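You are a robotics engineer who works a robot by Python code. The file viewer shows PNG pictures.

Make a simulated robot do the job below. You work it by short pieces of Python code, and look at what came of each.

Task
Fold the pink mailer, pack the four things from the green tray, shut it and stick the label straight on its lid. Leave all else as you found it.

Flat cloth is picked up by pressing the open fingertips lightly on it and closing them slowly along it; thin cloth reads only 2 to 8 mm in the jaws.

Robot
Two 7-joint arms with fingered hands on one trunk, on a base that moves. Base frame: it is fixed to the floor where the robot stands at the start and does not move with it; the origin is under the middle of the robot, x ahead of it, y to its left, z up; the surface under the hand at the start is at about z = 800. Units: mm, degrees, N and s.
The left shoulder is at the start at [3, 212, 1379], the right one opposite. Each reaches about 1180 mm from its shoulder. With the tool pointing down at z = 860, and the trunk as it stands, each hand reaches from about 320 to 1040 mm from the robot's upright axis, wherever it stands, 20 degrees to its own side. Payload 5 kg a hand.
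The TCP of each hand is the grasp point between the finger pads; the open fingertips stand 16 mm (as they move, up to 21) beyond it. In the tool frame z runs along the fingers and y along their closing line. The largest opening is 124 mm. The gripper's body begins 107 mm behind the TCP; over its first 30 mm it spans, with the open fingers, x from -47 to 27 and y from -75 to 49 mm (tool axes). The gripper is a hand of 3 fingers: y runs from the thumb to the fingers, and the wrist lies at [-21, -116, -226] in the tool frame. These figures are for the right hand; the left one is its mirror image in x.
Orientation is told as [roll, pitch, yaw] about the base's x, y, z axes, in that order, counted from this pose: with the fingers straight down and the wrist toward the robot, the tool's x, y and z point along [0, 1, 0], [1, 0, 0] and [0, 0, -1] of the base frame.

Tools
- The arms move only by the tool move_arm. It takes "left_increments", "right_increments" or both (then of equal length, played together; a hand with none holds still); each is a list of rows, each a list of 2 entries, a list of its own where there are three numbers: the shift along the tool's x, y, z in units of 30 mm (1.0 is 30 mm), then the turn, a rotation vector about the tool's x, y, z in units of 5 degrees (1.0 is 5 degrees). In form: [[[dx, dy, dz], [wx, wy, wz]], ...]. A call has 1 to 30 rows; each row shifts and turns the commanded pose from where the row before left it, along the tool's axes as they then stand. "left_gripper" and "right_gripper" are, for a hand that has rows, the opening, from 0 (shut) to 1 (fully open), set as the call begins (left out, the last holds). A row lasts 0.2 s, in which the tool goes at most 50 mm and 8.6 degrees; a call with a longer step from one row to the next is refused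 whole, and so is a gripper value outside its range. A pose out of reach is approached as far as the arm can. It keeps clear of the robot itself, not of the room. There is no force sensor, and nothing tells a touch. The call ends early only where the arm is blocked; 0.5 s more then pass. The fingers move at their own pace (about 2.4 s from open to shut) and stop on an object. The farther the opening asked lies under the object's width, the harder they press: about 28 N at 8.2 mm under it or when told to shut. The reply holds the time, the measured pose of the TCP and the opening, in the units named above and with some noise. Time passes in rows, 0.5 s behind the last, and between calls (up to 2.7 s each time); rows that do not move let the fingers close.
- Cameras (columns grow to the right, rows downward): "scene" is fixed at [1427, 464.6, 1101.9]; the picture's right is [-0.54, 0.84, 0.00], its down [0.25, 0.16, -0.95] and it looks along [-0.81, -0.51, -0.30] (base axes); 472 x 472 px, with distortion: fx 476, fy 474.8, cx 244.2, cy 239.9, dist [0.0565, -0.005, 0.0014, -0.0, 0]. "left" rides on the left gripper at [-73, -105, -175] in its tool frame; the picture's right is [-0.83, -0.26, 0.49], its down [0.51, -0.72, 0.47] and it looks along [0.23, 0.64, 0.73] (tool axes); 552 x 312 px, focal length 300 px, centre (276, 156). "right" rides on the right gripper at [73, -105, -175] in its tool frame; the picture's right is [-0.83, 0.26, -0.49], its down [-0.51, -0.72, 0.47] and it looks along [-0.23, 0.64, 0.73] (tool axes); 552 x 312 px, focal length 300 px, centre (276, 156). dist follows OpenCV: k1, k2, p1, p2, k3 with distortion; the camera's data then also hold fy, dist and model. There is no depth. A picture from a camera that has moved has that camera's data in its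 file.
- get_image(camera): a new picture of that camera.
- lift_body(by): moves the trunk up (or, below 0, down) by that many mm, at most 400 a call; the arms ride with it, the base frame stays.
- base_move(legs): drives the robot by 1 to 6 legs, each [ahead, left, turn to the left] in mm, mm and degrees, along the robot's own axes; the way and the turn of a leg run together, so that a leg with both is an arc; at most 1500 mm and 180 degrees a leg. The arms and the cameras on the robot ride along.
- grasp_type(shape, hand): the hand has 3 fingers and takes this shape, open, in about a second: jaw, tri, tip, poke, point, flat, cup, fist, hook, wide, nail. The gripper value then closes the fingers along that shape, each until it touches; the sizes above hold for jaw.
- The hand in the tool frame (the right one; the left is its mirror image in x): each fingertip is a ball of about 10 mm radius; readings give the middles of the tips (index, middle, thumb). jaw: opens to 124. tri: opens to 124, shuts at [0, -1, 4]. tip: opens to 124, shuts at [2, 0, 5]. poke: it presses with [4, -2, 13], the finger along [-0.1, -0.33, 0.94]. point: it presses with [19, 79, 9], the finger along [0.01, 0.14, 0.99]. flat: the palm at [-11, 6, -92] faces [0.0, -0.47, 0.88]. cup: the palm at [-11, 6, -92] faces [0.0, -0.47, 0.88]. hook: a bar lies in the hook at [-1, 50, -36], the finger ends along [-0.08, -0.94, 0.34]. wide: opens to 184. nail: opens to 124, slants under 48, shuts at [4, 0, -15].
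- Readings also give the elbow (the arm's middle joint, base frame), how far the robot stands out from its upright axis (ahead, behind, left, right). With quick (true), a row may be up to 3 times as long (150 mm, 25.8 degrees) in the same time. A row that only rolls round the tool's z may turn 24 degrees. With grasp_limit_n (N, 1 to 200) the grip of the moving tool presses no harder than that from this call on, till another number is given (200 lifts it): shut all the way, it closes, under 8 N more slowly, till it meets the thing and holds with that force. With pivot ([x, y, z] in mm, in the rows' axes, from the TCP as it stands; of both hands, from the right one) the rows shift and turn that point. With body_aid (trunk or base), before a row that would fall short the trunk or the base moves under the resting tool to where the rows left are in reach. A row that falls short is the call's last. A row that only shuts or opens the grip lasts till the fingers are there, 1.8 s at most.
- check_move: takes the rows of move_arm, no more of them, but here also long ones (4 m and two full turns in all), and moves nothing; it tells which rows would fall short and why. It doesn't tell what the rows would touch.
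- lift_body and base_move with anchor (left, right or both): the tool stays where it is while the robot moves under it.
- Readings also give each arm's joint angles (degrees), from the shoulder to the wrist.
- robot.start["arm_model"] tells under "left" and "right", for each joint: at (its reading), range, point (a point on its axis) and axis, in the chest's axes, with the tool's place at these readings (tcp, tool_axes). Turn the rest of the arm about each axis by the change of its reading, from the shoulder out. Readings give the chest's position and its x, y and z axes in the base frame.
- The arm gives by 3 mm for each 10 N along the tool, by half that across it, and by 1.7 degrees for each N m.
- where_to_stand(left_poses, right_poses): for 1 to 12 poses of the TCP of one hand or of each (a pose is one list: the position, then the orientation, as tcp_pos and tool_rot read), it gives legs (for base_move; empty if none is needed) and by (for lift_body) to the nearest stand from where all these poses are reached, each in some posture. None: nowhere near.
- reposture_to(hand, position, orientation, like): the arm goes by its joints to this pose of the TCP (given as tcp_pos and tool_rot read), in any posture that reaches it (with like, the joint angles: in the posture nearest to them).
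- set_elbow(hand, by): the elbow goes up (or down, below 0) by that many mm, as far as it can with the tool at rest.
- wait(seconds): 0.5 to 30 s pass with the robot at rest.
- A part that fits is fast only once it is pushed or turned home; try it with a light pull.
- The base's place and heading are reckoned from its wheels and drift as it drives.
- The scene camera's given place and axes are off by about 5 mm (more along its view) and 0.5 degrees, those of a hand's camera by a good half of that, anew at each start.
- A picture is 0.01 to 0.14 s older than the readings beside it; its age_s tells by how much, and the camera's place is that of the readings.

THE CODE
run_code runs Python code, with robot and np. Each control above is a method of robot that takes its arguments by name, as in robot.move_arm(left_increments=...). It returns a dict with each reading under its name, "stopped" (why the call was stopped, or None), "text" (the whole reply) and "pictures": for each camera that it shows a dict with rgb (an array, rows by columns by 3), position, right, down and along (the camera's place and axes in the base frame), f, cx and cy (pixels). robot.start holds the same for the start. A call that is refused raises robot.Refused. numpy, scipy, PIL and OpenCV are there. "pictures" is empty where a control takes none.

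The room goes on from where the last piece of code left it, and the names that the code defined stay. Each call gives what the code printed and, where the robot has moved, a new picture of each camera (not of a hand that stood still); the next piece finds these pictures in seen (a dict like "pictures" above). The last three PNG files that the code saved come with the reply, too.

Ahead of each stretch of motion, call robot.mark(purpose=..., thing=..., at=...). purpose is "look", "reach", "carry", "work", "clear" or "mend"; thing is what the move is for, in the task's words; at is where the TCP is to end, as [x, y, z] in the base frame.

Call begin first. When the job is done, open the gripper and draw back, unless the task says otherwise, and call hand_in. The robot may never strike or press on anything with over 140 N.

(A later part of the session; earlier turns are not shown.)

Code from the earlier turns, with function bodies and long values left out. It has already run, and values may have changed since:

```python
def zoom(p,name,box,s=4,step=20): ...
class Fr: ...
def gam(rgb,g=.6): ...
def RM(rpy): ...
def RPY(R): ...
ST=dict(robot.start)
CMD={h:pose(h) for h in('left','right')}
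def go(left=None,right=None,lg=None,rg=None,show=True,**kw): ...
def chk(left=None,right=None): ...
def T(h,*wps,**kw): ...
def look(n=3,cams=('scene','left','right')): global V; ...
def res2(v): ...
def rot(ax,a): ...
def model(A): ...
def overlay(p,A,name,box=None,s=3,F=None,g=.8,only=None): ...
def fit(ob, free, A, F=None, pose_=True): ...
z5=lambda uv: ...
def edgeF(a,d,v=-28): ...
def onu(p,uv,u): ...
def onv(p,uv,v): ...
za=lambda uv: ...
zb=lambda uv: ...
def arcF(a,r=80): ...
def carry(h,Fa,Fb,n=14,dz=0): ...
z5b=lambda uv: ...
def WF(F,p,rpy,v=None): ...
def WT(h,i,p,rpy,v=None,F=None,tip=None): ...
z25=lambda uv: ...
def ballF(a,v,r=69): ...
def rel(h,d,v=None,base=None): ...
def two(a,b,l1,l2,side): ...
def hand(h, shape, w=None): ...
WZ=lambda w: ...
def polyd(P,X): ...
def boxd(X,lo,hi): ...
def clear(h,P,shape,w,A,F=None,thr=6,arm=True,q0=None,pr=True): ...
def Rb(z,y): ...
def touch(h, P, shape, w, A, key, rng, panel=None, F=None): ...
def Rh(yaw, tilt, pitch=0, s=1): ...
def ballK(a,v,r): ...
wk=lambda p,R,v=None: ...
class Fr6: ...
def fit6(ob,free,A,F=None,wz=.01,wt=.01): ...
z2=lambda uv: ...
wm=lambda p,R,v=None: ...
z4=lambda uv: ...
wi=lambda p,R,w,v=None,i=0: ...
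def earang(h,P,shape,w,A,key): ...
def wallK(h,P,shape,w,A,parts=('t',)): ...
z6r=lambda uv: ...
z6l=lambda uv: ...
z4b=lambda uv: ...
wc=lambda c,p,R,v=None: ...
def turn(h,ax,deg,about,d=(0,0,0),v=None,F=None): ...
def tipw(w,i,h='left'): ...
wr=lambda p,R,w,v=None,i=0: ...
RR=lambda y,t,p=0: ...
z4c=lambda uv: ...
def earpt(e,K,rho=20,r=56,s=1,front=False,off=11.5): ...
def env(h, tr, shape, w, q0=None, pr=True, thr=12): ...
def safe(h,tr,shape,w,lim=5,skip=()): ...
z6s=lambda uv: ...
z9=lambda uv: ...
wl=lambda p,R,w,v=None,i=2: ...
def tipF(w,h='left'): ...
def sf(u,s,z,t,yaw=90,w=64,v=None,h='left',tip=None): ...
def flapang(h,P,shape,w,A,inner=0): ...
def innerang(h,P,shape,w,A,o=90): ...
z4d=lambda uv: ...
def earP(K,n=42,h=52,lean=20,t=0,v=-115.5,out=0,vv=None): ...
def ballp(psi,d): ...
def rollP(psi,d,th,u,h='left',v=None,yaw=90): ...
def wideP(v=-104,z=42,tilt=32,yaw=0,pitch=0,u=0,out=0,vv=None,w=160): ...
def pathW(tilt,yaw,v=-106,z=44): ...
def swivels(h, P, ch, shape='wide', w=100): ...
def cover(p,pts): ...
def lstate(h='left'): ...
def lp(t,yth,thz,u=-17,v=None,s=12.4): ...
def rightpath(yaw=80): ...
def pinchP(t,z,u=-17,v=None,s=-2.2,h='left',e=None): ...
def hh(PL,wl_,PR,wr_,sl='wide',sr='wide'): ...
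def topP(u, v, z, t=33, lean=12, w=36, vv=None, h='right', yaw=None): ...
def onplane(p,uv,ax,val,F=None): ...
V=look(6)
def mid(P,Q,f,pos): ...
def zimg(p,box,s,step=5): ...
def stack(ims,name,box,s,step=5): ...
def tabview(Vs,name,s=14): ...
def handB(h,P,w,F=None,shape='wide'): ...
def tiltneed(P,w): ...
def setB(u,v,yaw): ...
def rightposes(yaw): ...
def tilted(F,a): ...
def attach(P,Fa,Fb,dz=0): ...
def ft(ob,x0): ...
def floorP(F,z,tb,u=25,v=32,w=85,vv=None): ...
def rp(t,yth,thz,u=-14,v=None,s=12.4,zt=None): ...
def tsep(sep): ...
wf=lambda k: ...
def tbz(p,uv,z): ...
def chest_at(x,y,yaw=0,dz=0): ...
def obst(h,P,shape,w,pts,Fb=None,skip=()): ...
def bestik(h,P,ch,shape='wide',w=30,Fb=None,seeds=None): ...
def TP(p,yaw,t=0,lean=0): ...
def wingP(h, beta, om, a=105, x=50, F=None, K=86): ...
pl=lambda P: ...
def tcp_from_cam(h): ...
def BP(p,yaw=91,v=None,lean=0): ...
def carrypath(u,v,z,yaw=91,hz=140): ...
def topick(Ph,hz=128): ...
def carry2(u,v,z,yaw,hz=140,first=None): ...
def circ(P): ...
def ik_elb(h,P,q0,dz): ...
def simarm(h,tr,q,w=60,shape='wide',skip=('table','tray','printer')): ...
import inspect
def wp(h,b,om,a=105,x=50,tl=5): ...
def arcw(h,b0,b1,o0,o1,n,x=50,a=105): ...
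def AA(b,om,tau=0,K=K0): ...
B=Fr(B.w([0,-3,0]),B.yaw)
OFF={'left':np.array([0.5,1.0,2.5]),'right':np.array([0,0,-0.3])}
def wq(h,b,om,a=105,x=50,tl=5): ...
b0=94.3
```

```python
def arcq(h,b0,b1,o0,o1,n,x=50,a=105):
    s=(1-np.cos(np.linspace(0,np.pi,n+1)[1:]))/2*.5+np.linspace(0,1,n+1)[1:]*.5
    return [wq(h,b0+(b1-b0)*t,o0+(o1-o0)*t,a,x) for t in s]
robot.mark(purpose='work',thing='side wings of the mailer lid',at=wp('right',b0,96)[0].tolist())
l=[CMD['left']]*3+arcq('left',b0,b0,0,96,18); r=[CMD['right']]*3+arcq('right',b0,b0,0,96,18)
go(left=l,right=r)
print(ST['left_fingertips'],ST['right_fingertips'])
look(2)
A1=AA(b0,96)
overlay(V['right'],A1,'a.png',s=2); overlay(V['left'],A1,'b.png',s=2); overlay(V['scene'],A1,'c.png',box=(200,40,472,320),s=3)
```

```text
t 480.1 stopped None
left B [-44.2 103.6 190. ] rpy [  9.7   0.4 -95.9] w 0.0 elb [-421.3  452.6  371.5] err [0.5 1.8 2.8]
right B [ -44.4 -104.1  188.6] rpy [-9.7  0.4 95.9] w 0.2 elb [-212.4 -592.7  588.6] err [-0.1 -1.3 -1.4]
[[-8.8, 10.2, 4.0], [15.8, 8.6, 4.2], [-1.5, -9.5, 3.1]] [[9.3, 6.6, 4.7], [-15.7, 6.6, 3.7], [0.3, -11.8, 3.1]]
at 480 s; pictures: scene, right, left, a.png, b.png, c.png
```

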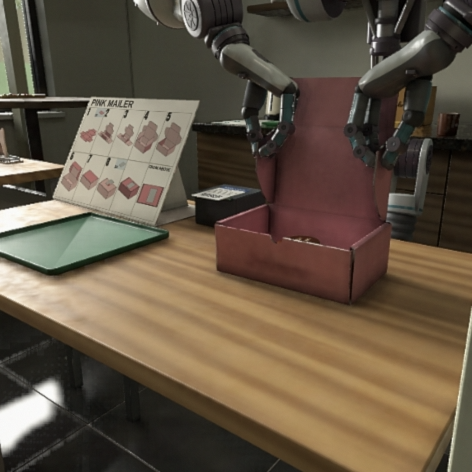

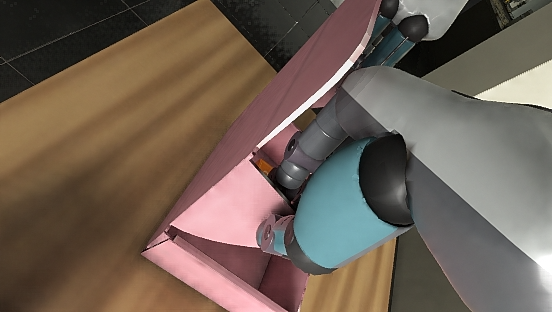

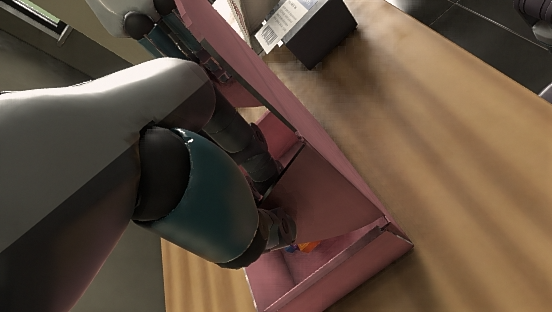

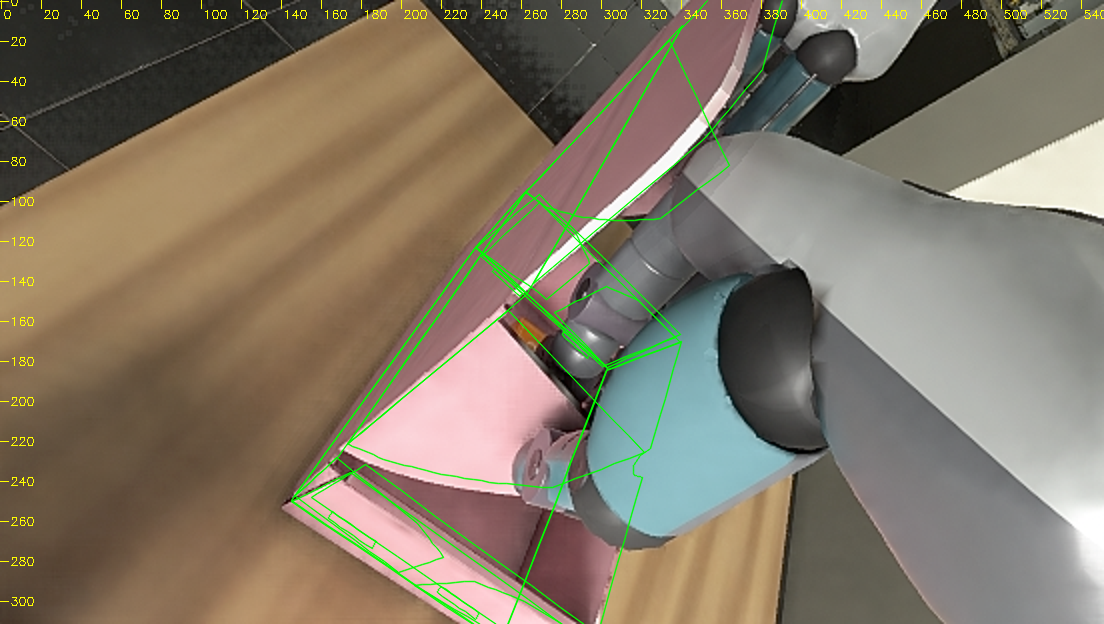

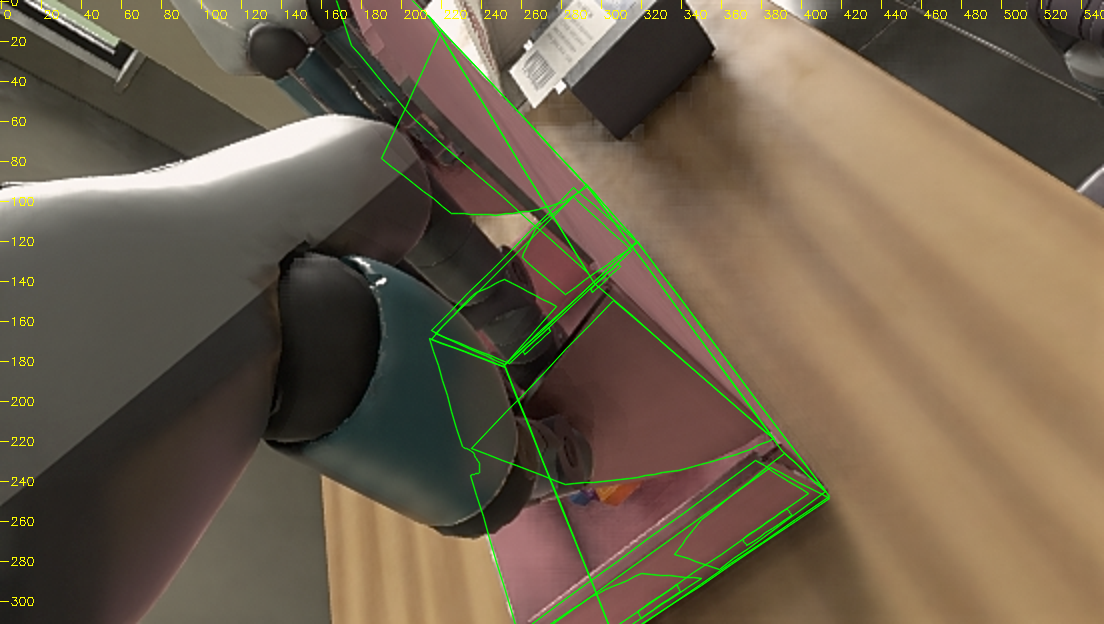

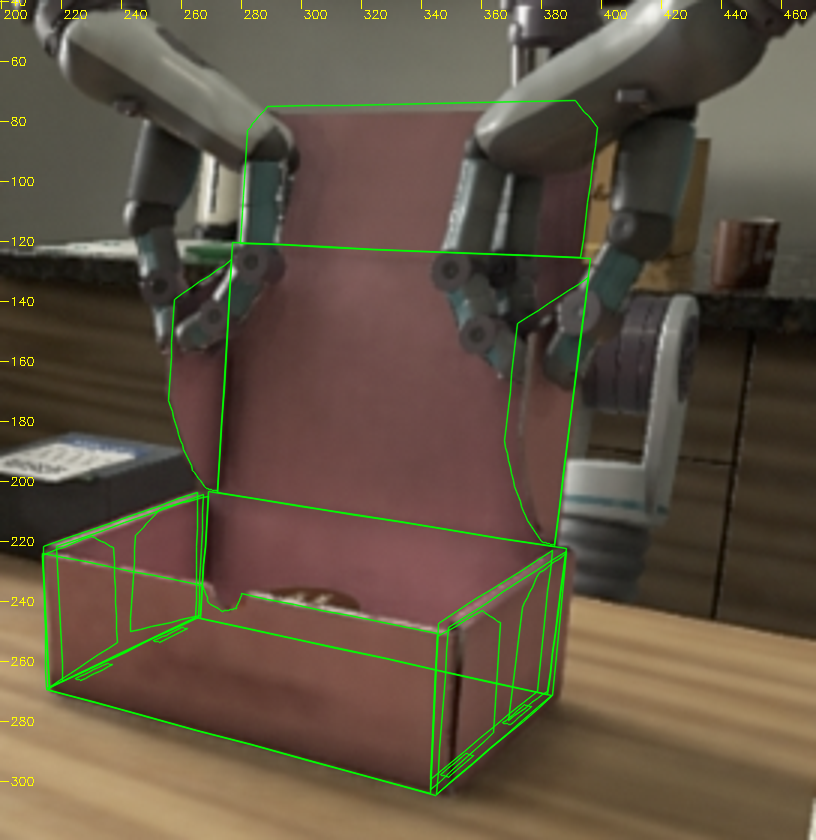

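```python
def tipq(h,o1,o2):
    bs=[93,90,86,81,76,71,66,61,56,52,49.5,49]; os=[97.5,o1,o1,o1,o1,o1,o1,o1,(o1+o2)/2,o2,o2,o2]
    return [wq(h,b,o) for b,o in zip(bs,os)]
l=tipq('left',101,98); r=tipq('right',99,96)
chk(l,r)
simarm('left',l,np.array(ST['left_joint angles'])); simarm('right',r,np.array(ST['right_joint angles']))
safe('left',l,'wide',3,lim=20); safe('right',r,'wide',3,lim=20)
robot.mark(purpose='work',thing='lid of the mailer',at=r[-1][0].tolist())
go(left=l,right=r)
print(ST['left_fingertips'],ST['right_fingertips'])
look(2)
A1=AA(49,92)
overlay(V['right'],A1,'a.png',s=2); overlay(V['left'],A1,'b.png',s=2); overlay(V['scene'],A1,'c.png',box=(180,60,452,320),s=3)
```

```text
every row is in reach
left fingertips at the last pose, as now bent (base frame): [[766.0, 240.0, 934.0], [786.0, 238.0, 919.0], [776.0, 258.0, 928.0]]
right fingertips at the last pose, as now bent (base frame): [[757.0, 50.0, 931.0], [778.0, 52.0, 918.0], [766.0, 32.0, 926.0]]
left worst 9 ((46, 'pillar', 'wrist'), 0, 366, [66, 26, -58, 48, 106, -106, -69]) max e 0 q6 -108 end (369, [67, 24, -59, 42, 106, -108, -70])
right worst 11 ((128, 'card', 'forearm'), 0, 449, [81, 19, -101, 52, 142, -80, -62]) max e 0 q6 -80 end (449, [81, 19, -101, 52, 142, -80, -62])
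left {} q [67, 24, -59, 42, 106, -108, -70]
right {} q [81, 19, -101, 52, 142, -80, -62]
t 483.0 stopped None
left B [ 21.7 103.2 129.6] rpy [-35.3  -5.4 -95.8] w 0.6 elb [-251.3  267.1  372.3] err [1.9 3.2 4.1]
right B [  22.9 -101.7  129.6] rpy [35.3 -4.2 94.4] w 1.5 elb [-173.8 -438.9  447. ] err [2.4 1.  1.4]
[[-8.8, 10.2, 4.0], [15.8, 8.6, 4.2], [-1.5, -9.5, 3.1]] [[9.3, 6.6, 4.7], [-14.6, 8.4, 4.1], [0.3, -11.8, 3.1]]
at 483 s; pictures: scene, right, left, a.png, b.png, c.png
```

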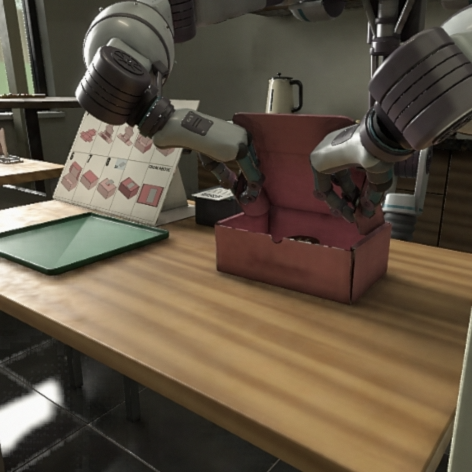

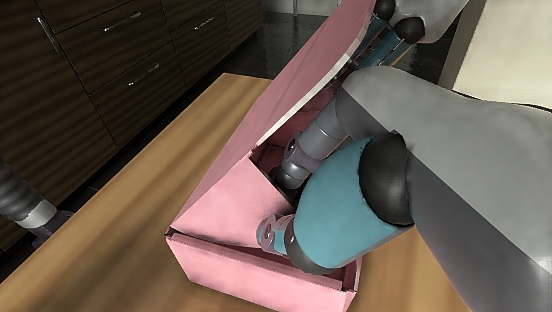

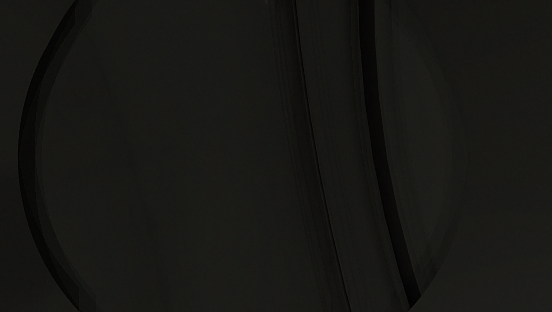

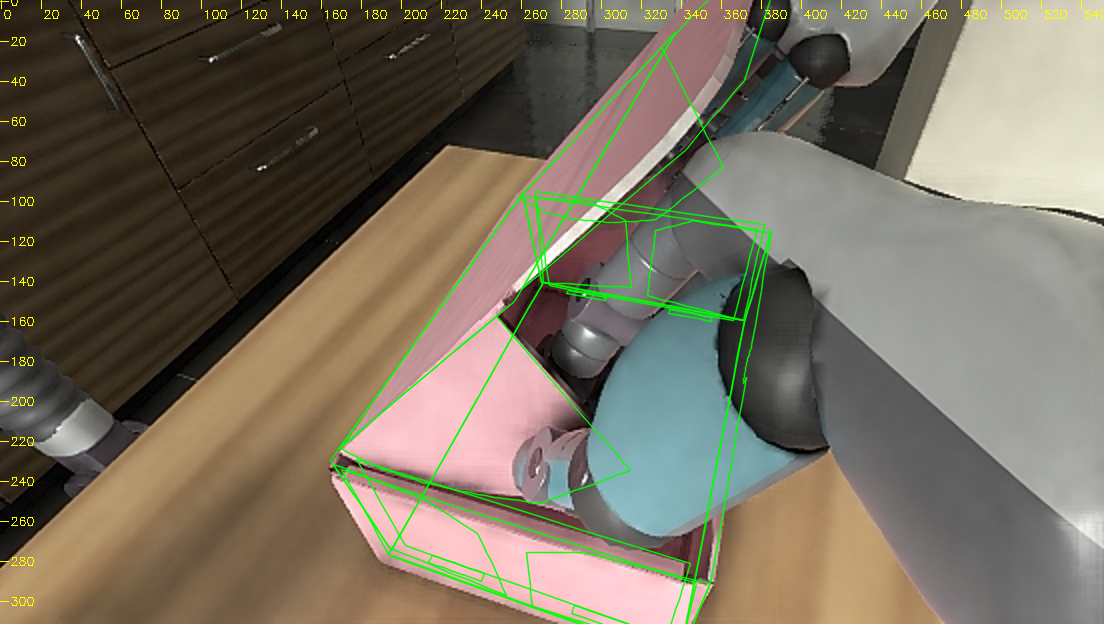

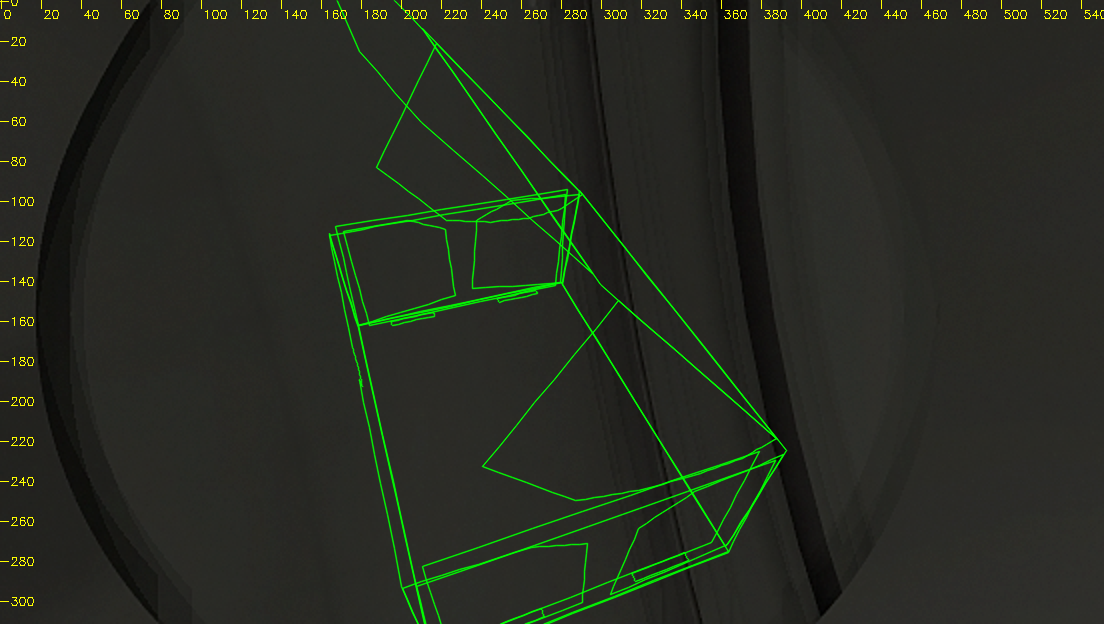

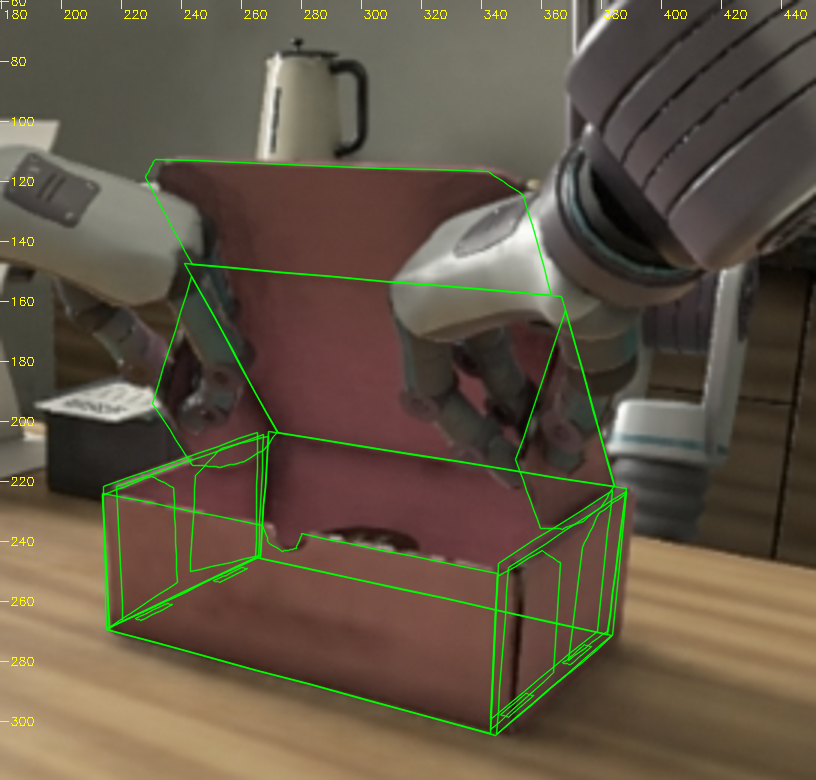

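```python
look(4,('scene','right'))
p=dict(V['scene']); p['rgb']=gam(p['rgb'],0.6); zoom(p,'a.png',(320,170,410,270),s=10,step=10); zoom(p,'b.png',(205,165,295,255),s=10,step=10)
zoom(V['right'],'c.png',(150,190,330,312),s=6,step=10)
```

```text
at 483 s; pictures: a.png, b.png, c.png
```

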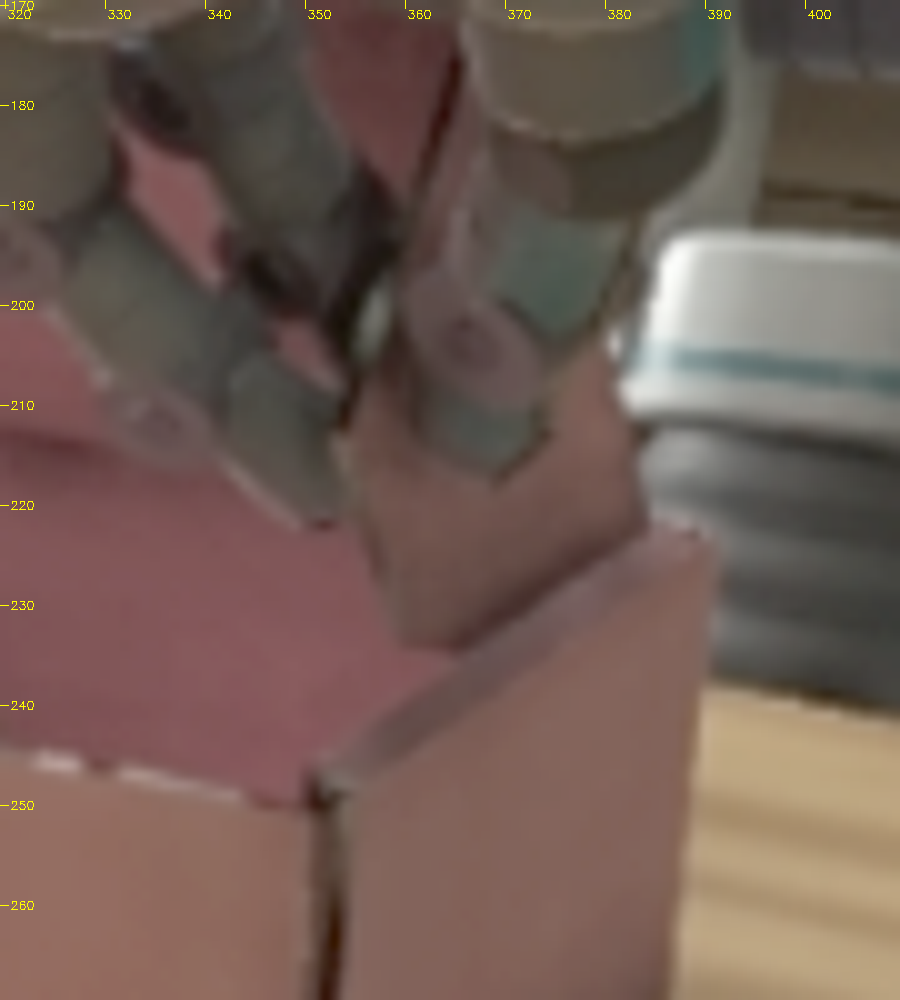

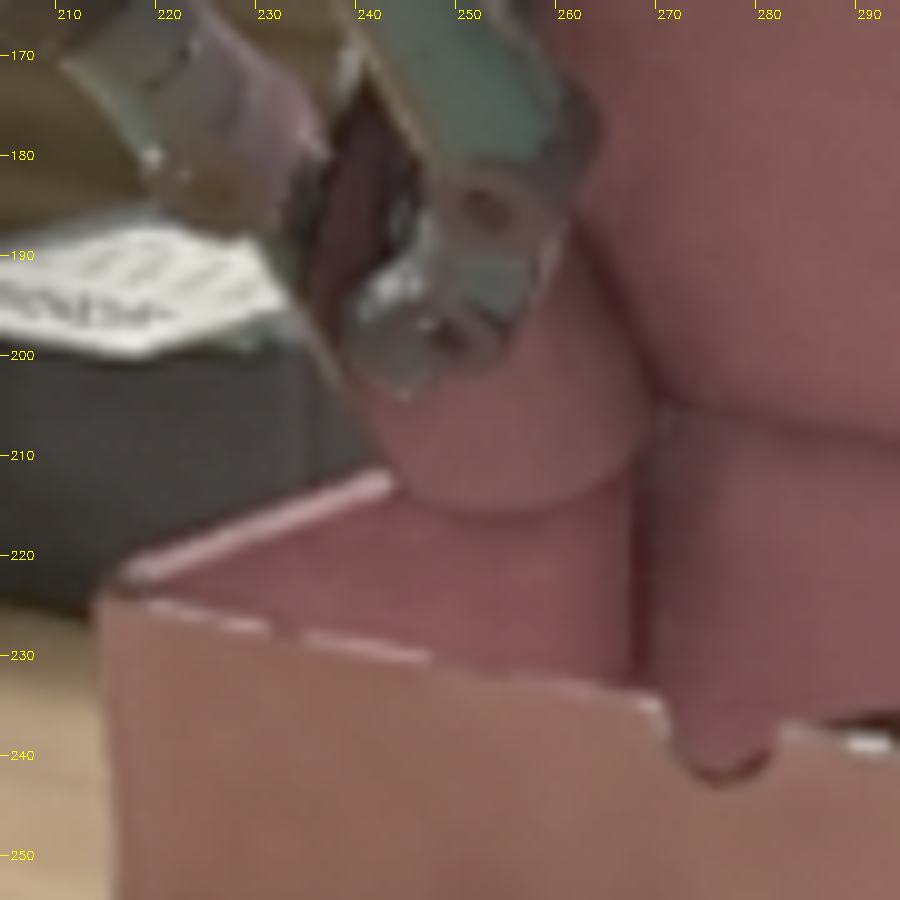

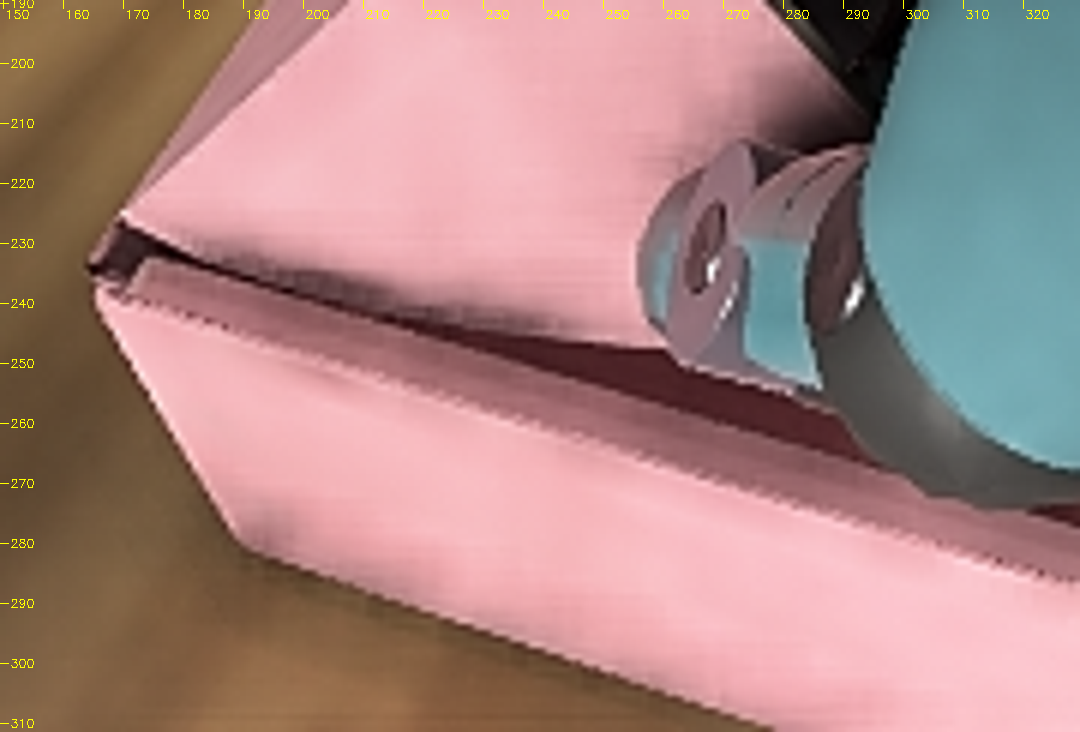

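```python
Hh=np.array([-86.0,81.3])
def tuckP(beta,tau,d,t,v0=5,w=60,gap=0,h='left',off=(1.0,0,2.5)):
    b=np.radians(beta); e=np.radians(beta-tau); Cc=Hh+153*np.array([np.cos(b),np.sin(b)])
    X=Cc+d*np.array([np.cos(e),np.sin(e)])+(10.9+gap)*np.array([-np.sin(e),np.cos(e)])
    R=B.R@RM([0,-t,0]); return (B.w(np.array([X[0],v0,X[1]])-np.array(off))-R@tipF(w,h),R)
def LP(p,yaw,tilt=0,t=0,v=None): return (B.w(p),B.R@rot((0,1,0),tilt)@RM([0,-t,yaw]),v)
A1=AA(50,91)
print(RPY(B.R.T@LP((0,0,0),-96,36)[1]),RPY(B.R.T@CMD['left'][1]),B.l(CMD['left'][0]))
Pt=tuckP(50,0,61,18,gap=1)
print(B.l(Pt[0]))
l2=[CMD['left']]*2+T('left',LP((50,103,133),-96,27,v=20),LP((85,104,152),-94,12,v=28),LP((108,100,210),-82,0),LP((98,70,282),-55,0,5),LP((40,25,290),-18,0,12),tuckP(50,0,61,18,gap=18),Pt+(12,))
print(len(l2))
q=np.array(ST['left_joint angles']); simarm('left',l2,q)
for P in l2[2:]:
    print(np.round(B.l(P[0])),hh(P,60,CMD['right'],2)[0],end=' '); q=clear('left',P,'wide',60,A1,thr=12,q0=q)
qLt=q
```

```text
[-35.9  -3.5 -94.9] [-35.7  -5.2 -96.1] [ 19.8 100.  125.5]
[  2.8   1.5 241.5]
23
left worst 4 ((43, 'pillar', 'wrist'), 0, 382, [67, 27, -58, 51, 102, -98, -72]) max e 0 q6 -108 end (285, [44, 40, -50, 124, 11, -80, 57])
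[ 30. 101. 127.] 69     q [67, 24, -59, 43, 105, -106, -71] e 0.0 elbTB [-309, 231, 374]
[ 48. 103. 132.] 74     q [68, 25, -59, 46, 103, -103, -72] e 0.0 elbTB [-312, 241, 380]
[ 66. 104. 139.] 77     q [67, 27, -58, 51, 102, -98, -72] e 0.0 elbTB [-319, 256, 383]
[ 81. 104. 148.] 80     q [67, 30, -57, 56, 100, -93, -73] e 0.0 elbTB [-329, 272, 384]
[ 94. 104. 165.] 83     q [66, 32, -56, 62, 98, -88, -69] e 0.0 elbTB [-342, 291, 386]
[104. 102. 191.] 86     q [66, 35, -54, 68, 96, -82, -64] e 0.0 elbTB [-355, 309, 390]
[108.  99. 215.] 92     q [65, 38, -53, 74, 93, -77, -58] e 0.0 elbTB [-369, 327, 393]
[107.  94. 237.] 97     q [65, 40, -52, 79, 92, -74, -49] e 0.0 elbTB [-379, 339, 395]
[104.  85. 259.] 103     q [65, 41, -51, 84, 89, -71, -40] e 0.0 elbTB [-388, 349, 398]
[101.  77. 276.] 106     q [64, 43, -51, 88, 85, -68, -30] e 0.0 elbTB [-397, 358, 400]
[ 97.  68. 283.] 104 tuck:t3 10    q [63, 44, -51, 92, 81, -65, -20] e 0.0 elbTB [-406, 365, 397]
[ 91.  60. 285.] 100 tuck:t3 5    q [62, 45, -50, 97, 74, -62, -10] e 0.0 elbTB [-417, 371, 393]
[ 82.  52. 287.] 96 tuck:t3 9    q [60, 46, -50, 102, 66, -61, 1] e 0.0 elbTB [-427, 376, 386]
[ 70.  44. 289.] 91     q [58, 46, -49, 107, 58, -62, 13] e 0.0 elbTB [-436, 377, 378]
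[ 57.  36. 290.] 87     q [56, 46, -48, 111, 49, -64, 23] e 0.0 elbTB [-443, 375, 366]
[ 44.  27. 290.] 84     q [53, 45, -48, 116, 41, -68, 33] e 0.0 elbTB [-447, 371, 353]
[ 26.  18. 285.] 78     q [51, 44, -47, 120, 32, -73, 42] e 0.0 elbTB [-453, 363, 336]
[  3.   7. 268.] 70     q [47, 43, -48, 125, 21, -77, 51] e 0.0 elbTB [-464, 352, 311]
[-10.   2. 253.] 67     q [44, 40, -49, 127, 12, -82, 57] e 0.0 elbTB [-470, 337, 289]
[ -5.   1. 245.] 60 tuck:i3 7,m3 7    q [43, 40, -50, 125, 11, -81, 57] e 0.0 elbTB [-471, 334, 286]
[  3.   2. 242.] 57 tuck:i2 7,i3 -1,m2 7,m3 -1    q [44, 40, -50, 124, 11, -80, 57] e 0.0 elbTB [-469, 332, 285]
at 483 s; pictures: none, as the robot has not moved
```

```python
Pt=tuckP(50,0,60,18,gap=1.5)
l2=[CMD['left']]*2+T('left',LP((50,103,133),-96,27,v=20),LP((85,104,152),-94,12,v=28),LP((110,100,215),-82,0),LP((98,68,294),-52,0,5),LP((40,22,298),-16,0,12),rel('left',(-2,0,22),base=Pt),Pt+(12,))
q=np.array(ST['left_joint angles'])
for P in l2[2:]: q=clear('left',P,'wide',60,A1,thr=10,q0=q,pr=False); clear('left',P,'wide',60,A1,thr=10,arm=False)
safe('left',l2,'wide',60,lim=25)
robot.mark(purpose='reach',thing='front flap of the mailer lid',at=Pt[0].tolist())
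go(left=l2,lg=60/184)
print(ST['left_fingertips'])
look(2)
overlay(V['right'],A1,'a.png',s=2); overlay(V['left'],A1,'b.png',s=2); overlay(V['scene'],A1,'c.png',box=(180,40,452,320),s=3)
```

```text
tuck:i3 4,m3 4    
tuck:i2 7,i3 -0,m2 7,m3 -0    
left {} q [45, 40, -51, 124, 11, -80, 58]
t 489.8 stopped None
left B [  4.    3.1 242.2] rpy [ -0.3 -18.2   0.1] w 58.6 elb [-392.7  399.7  316.2] err [2.2 1.6 1.1]
right B [  21.4 -102.3  128.4] rpy [35.2 -4.  94.3] w 1.5 elb [-172.6 -439.   442.9] err [1.  0.5 0.2]
[[-8.8, 39.8, 4.8], [15.7, 38.5, 4.9], [0.1, -40.8, 3.0]]
at 490 s; pictures: scene, left, a.png, b.png, c.png
```

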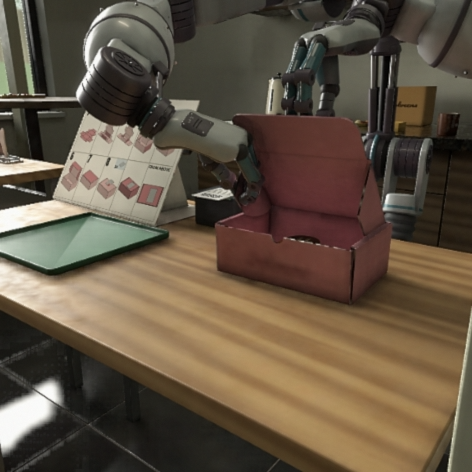

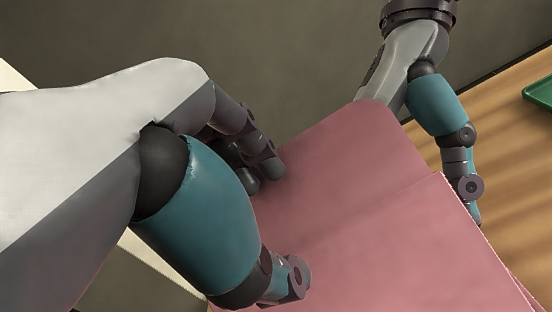

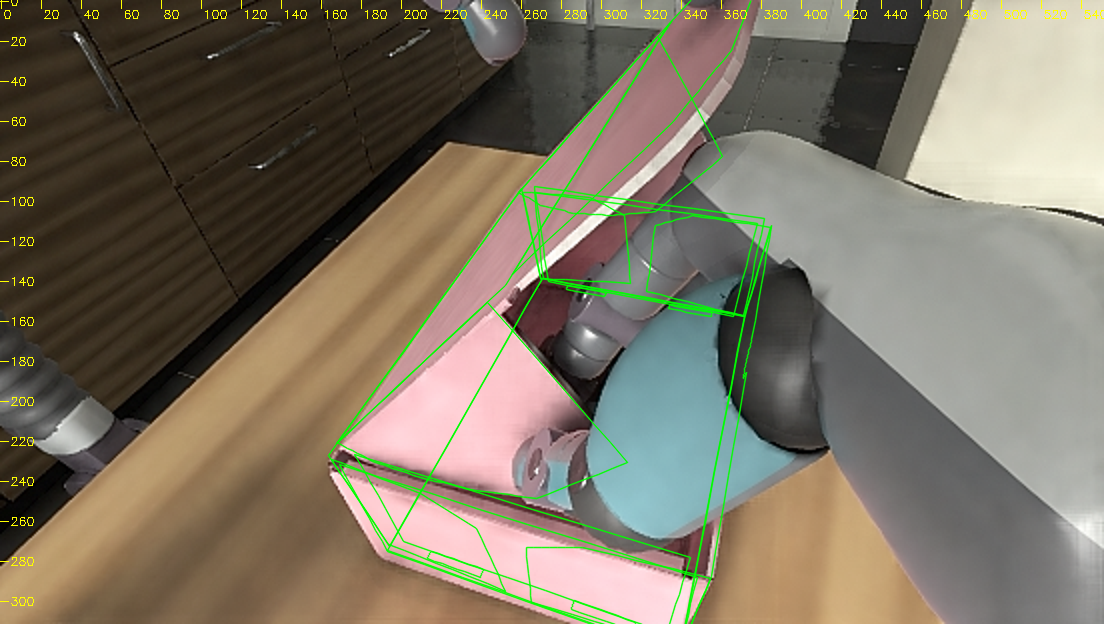

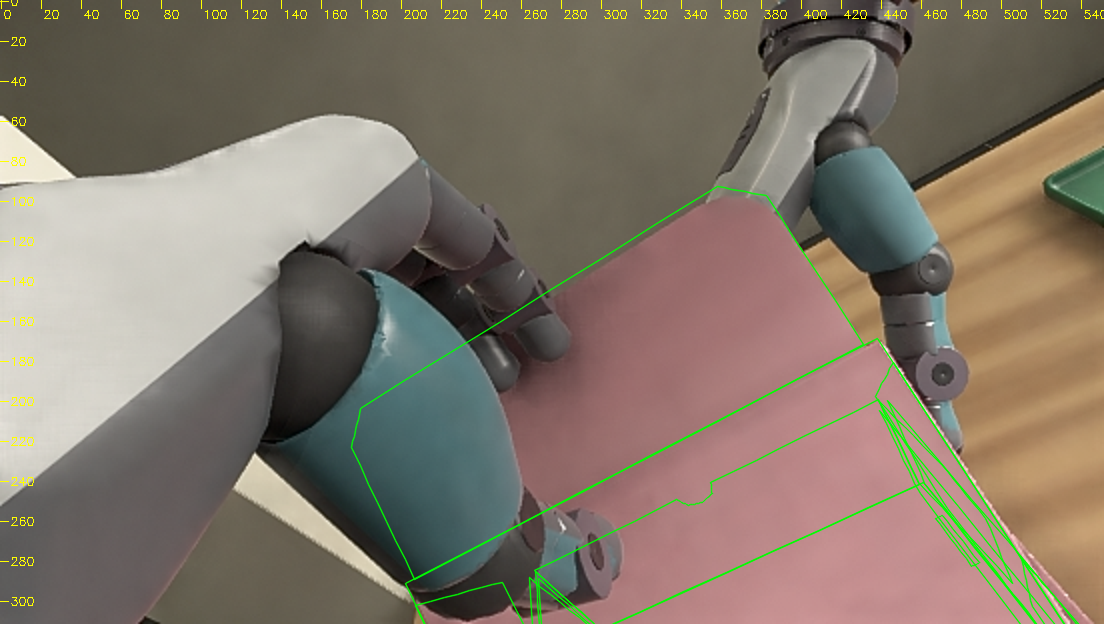

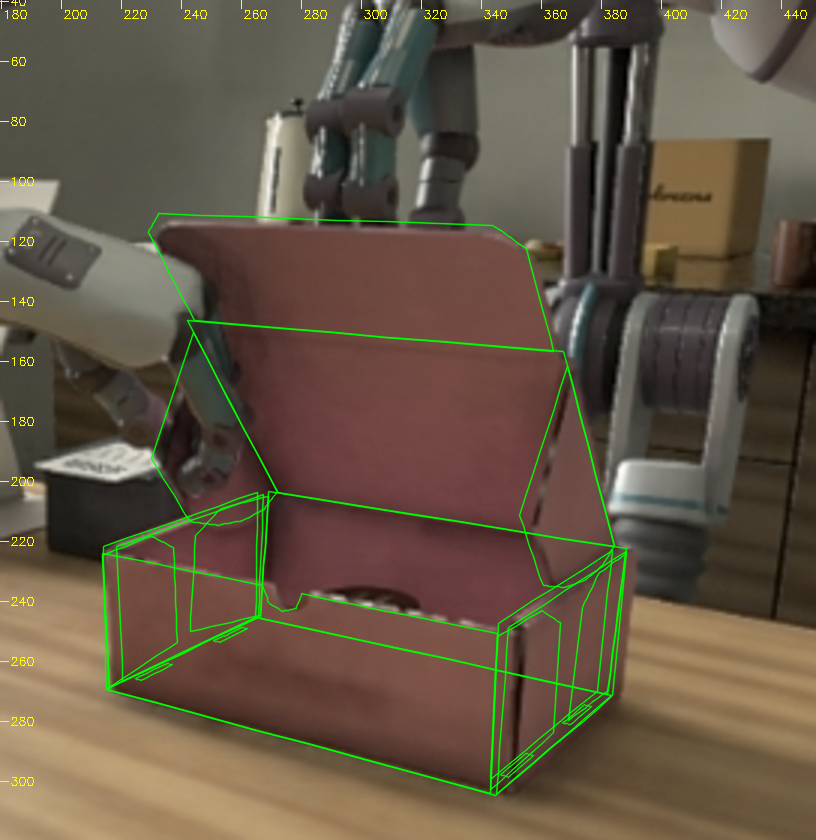

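```python
Rb=B.R@rot((0,1,0),-19)@RM([0,0,90]); wb=26
Pb=(B.w([-95.5,2,50])-Rb@tipw(wb,1,'right'),Rb); print(B.l(Pb[0]))
r2=[CMD['right']]*2+T('right',LP((50,-104,133),96,27,v=20),LP((82,-120,146),95,15,v=28),LP((72,-186,150),92,5),LP((-10,-203,135),90,-5),LP((-112,-180,98),90,-15),rel('right',(-16,-55,8),base=Pb),rel('right',(-8,-8,0),base=Pb,v=25),Pb+(8,))
print(len(r2)); q=np.array(ST['right_joint angles']); simarm('right',r2,q)
for P in r2[2:]:
    print(np.round(B.l(P[0])),hh(CMD['left'],60,P,wb)[0],end=' '); q=clear('right',P,'wide',wb,AA(50,90,3),thr=12,q0=q)
# beta,tau,d,t
SCH=[(50,8,59,17),(49.5,16,58,15),(49,24,57,13),(47,33,56,10),(44.5,42,55,6),(42,51,54,2),(39.5,60,53,-2),(37.5,69,51.5,-6),(36,78,50,-10),(35,87,49,-14),(34,95,48,-17),(33,102,47,-20),(32,106,46,-22),(29,106,46,-22),(26,105,46,-22),(23,104,46,-21)]
q=np.array(ST['left_joint angles'])
for b,ta,d,t in SCH:
    P=tuckP(b,ta,d,t); print(b,ta,np.round(B.l(P[0])),hh(P,60,Pb,wb),end=' '); q=clear('left',P,'wide',60,AA(b,90,ta),thr=14,q0=q)
```

```text
[-111.4  -20.6   48.5]
20
right worst 16 ((11, 'card', 'forearm'), 0, 397, [71, 37, -100, 113, 41, -38, 0]) max e 0 q6 -81 end (392, [71, 33, -100, 110, 42, -38, 0])
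[  30. -103.  129.] 54 tuck:palm 12 | wR:t2 12,t3 6    q [81, 19, -99, 52, 139, -79, -62] e 0.0 elbTB [-192, -474, 449]
[  49. -104.  133.] 55 wR:t3 7    q [82, 20, -99, 54, 136, -75, -63] e 0.0 elbTB [-190, -479, 460]
[  71. -110.  140.] 60     q [84, 21, -99, 56, 133, -71, -65] e 0.0 elbTB [-189, -492, 474]
[  82. -124.  147.] 69     q [85, 25, -99, 62, 130, -65, -65] e 0.0 elbTB [-193, -522, 487]
[  78. -167.  149.] 100     q [87, 32, -100, 71, 126, -59, -64] e 0.0 elbTB [-209, -577, 499]
[  65. -190.  149.] 118     q [88, 37, -101, 79, 122, -52, -62] e 0.0 elbTB [-227, -618, 509]
[  29. -199.  143.] 129     q [89, 42, -104, 90, 116, -45, -57] e 0.0 elbTB [-247, -656, 518]
[ -12. -203.  135.] 133     q [90, 47, -108, 100, 107, -37, -50] e 0.0 elbTB [-267, -685, 526]
[ -52. -201.  124.] 134     q [90, 49, -111, 108, 95, -31, -41] e 0.0 elbTB [-281, -703, 528]
[ -92. -192.  111.] 138     q [88, 51, -111, 114, 78, -29, -28] e 0.1 elbTB [-293, -715, 515]
[-112. -179.   98.] 135     q [83, 52, -108, 118, 64, -30, -18] e 0.1 elbTB [-301, -718, 490]
[-119. -152.   83.] 120 K:m3 12    q [79, 49, -106, 118, 56, -31, -12] e 0.0 elbTB [-293, -701, 466]
[-124. -113.   67.] 92 card:forearm 23    q [75, 45, -103, 117, 48, -34, -6] e 0.0 elbTB [-281, -673, 435]
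[-127.  -77.   57.] 71 card:forearm 15    q [72, 40, -101, 115, 42, -36, -2] e 0.0 elbTB [-272, -645, 410]
[-125.  -49.   51.] 56 card:forearm 14    q [71, 37, -100, 113, 41, -38, 0] e 0.0 elbTB [-262, -620, 398]
[-120.  -29.   49.] 46 K:m2 11,m3 9 | card:forearm 16    q [71, 35, -100, 111, 41, -38, 0] e 0.0 elbTB [-254, -601, 392]
[-114.  -22.   49.] 43 K:m2 6,m3 4 | lid:m2 8 | card:forearm 18    q [71, 34, -100, 110, 42, -38, 0] e 0.0 elbTB [-251, -594, 392]
[-111.  -21.   49.] 42 K:m2 3,m3 1 | lid:m2 6,m3 11 | card:forearm 19    q [71, 33, -100, 110, 42, -38, 0] e 0.0 elbTB [-249, -592, 393]
50 8 [  9.   2. 235.] (40, np.str_('cam'), np.str_('wrist')) tuck:i2 8,i3 -2,m2 8,m3 -2    q [49, 42, -56, 123, 13, -79, 61] e 0.0 elbTB [-454, 348, 315]
49.5 16 [ 16.   2. 229.] (41, np.str_('cam'), np.str_('wrist')) tuck:i2 9,i3 -3,m2 9,m3 -3    q [50, 41, -56, 121, 15, -79, 60] e 0.0 elbTB [-448, 344, 316]
49 24 [ 21.   1. 223.] (43, np.str_('cam'), np.str_('wrist')) tuck:i2 11,i3 -3,m2 11,m3 -3    q [50, 41, -56, 119, 17, -79, 59] e 0.0 elbTB [-442, 340, 316]
47 33 [ 30.   1. 211.] (45, np.str_('cam'), np.str_('wrist')) lid:t3 13 | tuck:i2 13,i3 -3,m2 13,m3 -3    q [51, 40, -56, 116, 20, -80, 58] e 0.0 elbTB [-434, 334, 317]
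44.5 42 [ 37.   1. 199.] (51, np.str_('cam'), np.str_('wrist')) lid:t3 7 | tuck:i3 -4,m3 -4,t3 14    q [52, 39, -56, 113, 24, -80, 56] e 0.0 elbTB [-425, 327, 318]
42 51 [ 42.   2. 186.] (58, np.str_('cam'), np.str_('wrist')) lid:t3 2 | tuck:i3 -4,m3 -4    q [53, 37, -56, 110, 28, -81, 54] e 0.0 elbTB [-416, 319, 318]
39.5 60 [ 45.   1. 173.] (65, np.str_('cam'), np.str_('wrist')) lid:t3 -2 | tuck:i3 -4,m3 -4    q [54, 36, -56, 107, 31, -82, 52] e 0.0 elbTB [-408, 311, 318]
37.5 69 [ 45.   1. 162.] (72, np.str_('cam'), np.str_('wrist')) lid:t3 -4 | tuck:i3 -4,m3 -4    q [54, 35, -56, 104, 34, -83, 51] e 0.0 elbTB [-401, 305, 318]
36 78 [ 43.   1. 154.] (80, np.str_('cam'), np.str_('wrist')) lid:t3 -4 | tuck:i3 -4,m3 -4    q [55, 34, -56, 101, 37, -85, 49] e 0.0 elbTB [-394, 298, 319]
35 87 [ 40.   1. 148.] (88, np.str_('cam'), np.str_('wrist')) lid:t3 -3 | tuck:i3 -3,m3 -3    q [56, 33, -56, 99, 41, -87, 48] e 0.0 elbTB [-387, 292, 320]
34 95 [ 36.   2. 143.] (87, np.str_('t3'), np.str_('palm')) lid:t3 -1 | tuck:i3 -3,m3 -3    q [56, 32, -56, 97, 43, -88, 47] e 0.0 elbTB [-383, 287, 320]
33 102 [ 32.   1. 139.] (84, np.str_('t3'), np.str_('palm')) lid:t3 1 | tuck:i3 -2,m3 -2    q [56, 32, -56, 96, 45, -90, 46] e 0.0 elbTB [-379, 283, 321]
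32 106 [ 31.   1. 137.] (82, np.str_('t3'), np.str_('palm')) lid:t3 3 | tuck:i3 -2,m3 -2    q [57, 31, -56, 94, 46, -91, 46] e 0.0 elbTB [-375, 279, 321]
29 106 [ 32.   1. 129.] (85, np.str_('t3'), np.str_('palm')) lid:t3 -0 | tuck:i3 -2,m3 -2    q [56, 31, -56, 94, 46, -90, 45] e 0.0 elbTB [-376, 277, 319]
26 105 [ 35.   1. 121.] (88, np.str_('t1'), np.str_('palm')) F:m3 14 | lid:t3 -3 | tuck:i3 -2,m3 -2    q [56, 31, -56, 93, 46, -89, 45] e 0.0 elbTB [-376, 276, 317]
23 104 [ 36.   1. 112.] (86, np.str_('t1'), np.str_('palm')) F:i3 7,m3 6 | lid:t2 13,t3 -7 | tuck:i3 -2,m3 -2    q [55, 31, -57, 93, 44, -88, 45] e 0.0 elbTB [-380, 276, 313]
at 490 s; pictures: none, as the robot has not moved
```

```python
Rb=B.R@rot((0,1,0),-12)@RM([0,8,92]); wb=26
Pb=(B.w([-97,0,66])-Rb@tipw(wb,1,'right'),Rb); print(B.l(Pb[0]))
r2=[CMD['right']]*2+T('right',LP((50,-104,133),96,27,v=20),LP((82,-120,146),95,15,v=28),LP((72,-186,150),92,5),LP((-10,-203,138),92,-2,-4),LP((-112,-180,108),92,-9,-8),rel('right',(-16,-55,8),base=Pb),rel('right',(-8,-8,0),base=Pb,v=25),Pb+(8,))
print(len(r2)); q=np.array(ST['right_joint angles']); simarm('right',r2,q)
for P in r2[2:]:
    print(np.round(B.l(P[0])),hh(CMD['left'],60,P,wb)[0],end=' '); q=clear('right',P,'wide',wb,AA(50,90,3),thr=12,q0=q)
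def thumbgap(P,b,w=60):
    X=B.l(P[0]+P[1]@tipw(w,2,'left'))+np.array([1,0,2.5]); bb=np.radians(b)
    return (X[2]-Hh[1])*np.cos(bb)-(X[0]-Hh[0])*np.sin(bb)-1.4-11.3
SCH=[(50,8,59,15),(49.5,16,58,11),(49,24,57,7),(47,33,56,2),(44.5,42,55,-3),(42,51,54,-8),(39.5,60,53,-13),(37.5,69,52,-17),(36,78,51,-20),(35,87,50,-22),(34,95,49,-24),(33,102,48,-25),(32,106,47,-26),(29,106,47,-27),(26,105,47,-27),(23,104,47,-26)]
q=np.array(ST['left_joint angles'])
for b,ta,d,t in SCH:
    P=tuckP(b,ta,d,t); print(b,ta,np.round(B.l(P[0])),hh(P,60,Pb,wb)[0],'thumb',round(thumbgap(P,b)),end=' '); q=clear('left',P,'wide',60,AA(b,90,ta),thr=10,q0=q)
```

```text
[-112.8  -22.4   69.7]
20
right worst 15 ((79, 'card', 'forearm'), 0, 478, [84, 35, -110, 114, 57, -41, -1]) max e 0 q6 -81 end (466, [83, 28, -109, 108, 58, -42, 0])
[  30. -103.  129.] 54 tuck:palm 12 | wR:t2 12,t3 6    q [81, 19, -99, 52, 139, -79, -62] e 0.0 elbTB [-192, -474, 449]
[  49. -104.  133.] 55 wR:t3 7    q [82, 20, -99, 54, 136, -75, -63] e 0.0 elbTB [-190, -479, 460]
[  71. -109.  140.] 60     q [84, 21, -99, 56, 133, -71, -65] e 0.0 elbTB [-189, -492, 473]
[  82. -123.  146.] 69     q [85, 25, -99, 62, 130, -65, -65] e 0.0 elbTB [-193, -520, 486]
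[  78. -164.  149.] 98     q [87, 31, -100, 71, 127, -59, -64] e 0.0 elbTB [-208, -574, 499]
[  67. -189.  150.] 118     q [88, 37, -102, 78, 122, -53, -62] e 0.0 elbTB [-224, -613, 510]
[  32. -198.  145.] 127     q [89, 41, -105, 88, 116, -48, -57] e 0.0 elbTB [-239, -642, 522]
[  -9. -203.  138.] 131     q [91, 44, -108, 97, 108, -43, -49] e 0.0 elbTB [-252, -666, 534]
[ -49. -201.  130.] 130     q [93, 46, -112, 105, 99, -39, -40] e 0.0 elbTB [-262, -680, 541]
[ -89. -193.  119.] 125     q [93, 47, -114, 112, 86, -37, -28] e 0.0 elbTB [-266, -687, 540]
[-112. -180.  108.] 107     q [91, 46, -114, 116, 74, -37, -18] e 0.0 elbTB [-265, -683, 529]
[-119. -154.   97.] 81     q [89, 43, -113, 116, 68, -38, -12] e 0.0 elbTB [-254, -664, 515]
[-126. -113.   86.] 46     q [86, 39, -111, 115, 61, -39, -6] e 0.0 elbTB [-238, -633, 495]
[-129.  -77.   78.] 20     q [84, 35, -110, 114, 57, -41, -1] e 0.0 elbTB [-225, -603, 479]
[-126.  -49.   72.] 4     q [83, 32, -109, 111, 56, -42, 0] e 0.0 elbTB [-216, -577, 470]
[-121.  -31.   70.] -3 K:m2 9,m3 9 | lid:m2 9,m3 11    q [83, 29, -109, 109, 57, -42, 1] e 0.0 elbTB [-210, -559, 466]
[-116.  -24.   70.] -4 K:m2 4,m3 4 | lid:m2 4,m3 6    q [83, 28, -109, 108, 57, -42, 0] e 0.0 elbTB [-207, -551, 466]
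[-113.  -22.   70.] -4 K:m2 1,m3 1 | lid:m2 1,m3 3    q [83, 28, -109, 108, 58, -42, 0] e 0.0 elbTB [-206, -550, 466]
50 8 [  9.   2. 237.] -3 thumb 38 tuck:i2 7,i3 -2,m2 7,m3 -2    q [50, 42, -56, 122, 16, -80, 60] e 0.0 elbTB [-448, 346, 318]
49.5 16 [ 15.   1. 232.] 2 thumb 34 tuck:i2 8,i3 -3,m2 8,m3 -3    q [51, 41, -55, 120, 20, -82, 59] e 0.0 elbTB [-437, 340, 321]
49 24 [ 21.   2. 227.] 9 thumb 30 tuck:i2 9,i3 -3,m2 9,m3 -3    q [53, 40, -55, 117, 25, -83, 57] e 0.0 elbTB [-426, 334, 325]
47 33 [ 29.   2. 217.] 19 thumb 25 tuck:i3 -3,m3 -3    q [54, 38, -55, 113, 29, -84, 55] e 0.0 elbTB [-413, 324, 327]
44.5 42 [ 37.   1. 205.] 30 thumb 20 tuck:i3 -4,m3 -4    q [55, 36, -55, 109, 34, -86, 52] e 0.0 elbTB [-401, 314, 329]
42 51 [ 43.   1. 192.] 43 thumb 16 tuck:i3 -4,m3 -4    q [56, 35, -55, 104, 38, -87, 50] e 0.0 elbTB [-390, 303, 330]
39.5 60 [ 47.   1. 180.] 57 thumb 12 lid:t3 8 | tuck:i3 -4,m3 -4    q [57, 33, -55, 100, 41, -89, 48] e 0.0 elbTB [-379, 292, 330]
37.5 69 [ 48.   2. 169.] 66 thumb 10 lid:t3 6 | tuck:i3 -4,m3 -4    q [58, 32, -55, 97, 44, -90, 46] e 0.0 elbTB [-372, 283, 330]
36 78 [ 46.   2. 160.] 72 thumb 8 lid:t3 4 | tuck:i3 -4,m3 -4    q [58, 31, -55, 94, 46, -91, 45] e 0.0 elbTB [-368, 277, 329]
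35 87 [ 42.   2. 152.] 73 thumb 7 lid:t3 3 | tuck:i3 -3,m3 -3    q [58, 30, -55, 93, 47, -92, 45] e 0.0 elbTB [-366, 274, 328]
34 95 [ 38.   2. 146.] 74 thumb 7 lid:t3 3 | tuck:i3 -3,m3 -3    q [58, 30, -55, 92, 48, -93, 44] e 0.0 elbTB [-365, 271, 326]
33 102 [ 34.   2. 141.] 73 thumb 8 lid:t3 4 | tuck:i3 -2,m3 -2    q [58, 30, -55, 92, 48, -93, 44] e 0.0 elbTB [-366, 270, 325]
32 106 [ 32.   2. 138.] 74 thumb 9 lid:t3 5 | tuck:i3 -2,m3 -2    q [58, 30, -55, 91, 49, -93, 44] e 0.0 elbTB [-365, 269, 324]
29 106 [ 34.   2. 131.] 77 thumb 7 lid:t3 3 | tuck:i3 -2,m3 -2    q [58, 29, -56, 89, 49, -93, 43] e 0.0 elbTB [-363, 265, 323]
26 105 [ 37.   2. 123.] 78 thumb 5 lid:t3 0 | tuck:i3 -2,m3 -2    q [57, 29, -56, 89, 49, -93, 43] e 0.0 elbTB [-364, 263, 320]
23 104 [ 38.   2. 114.] 74 thumb 2 F:i3 6,m3 5 | lid:t3 -3 | tuck:i3 -2,m3 -2    q [57, 29, -56, 89, 48, -91, 43] e 0.0 elbTB [-367, 263, 317]
at 490 s; pictures: none, as the robot has not moved
```

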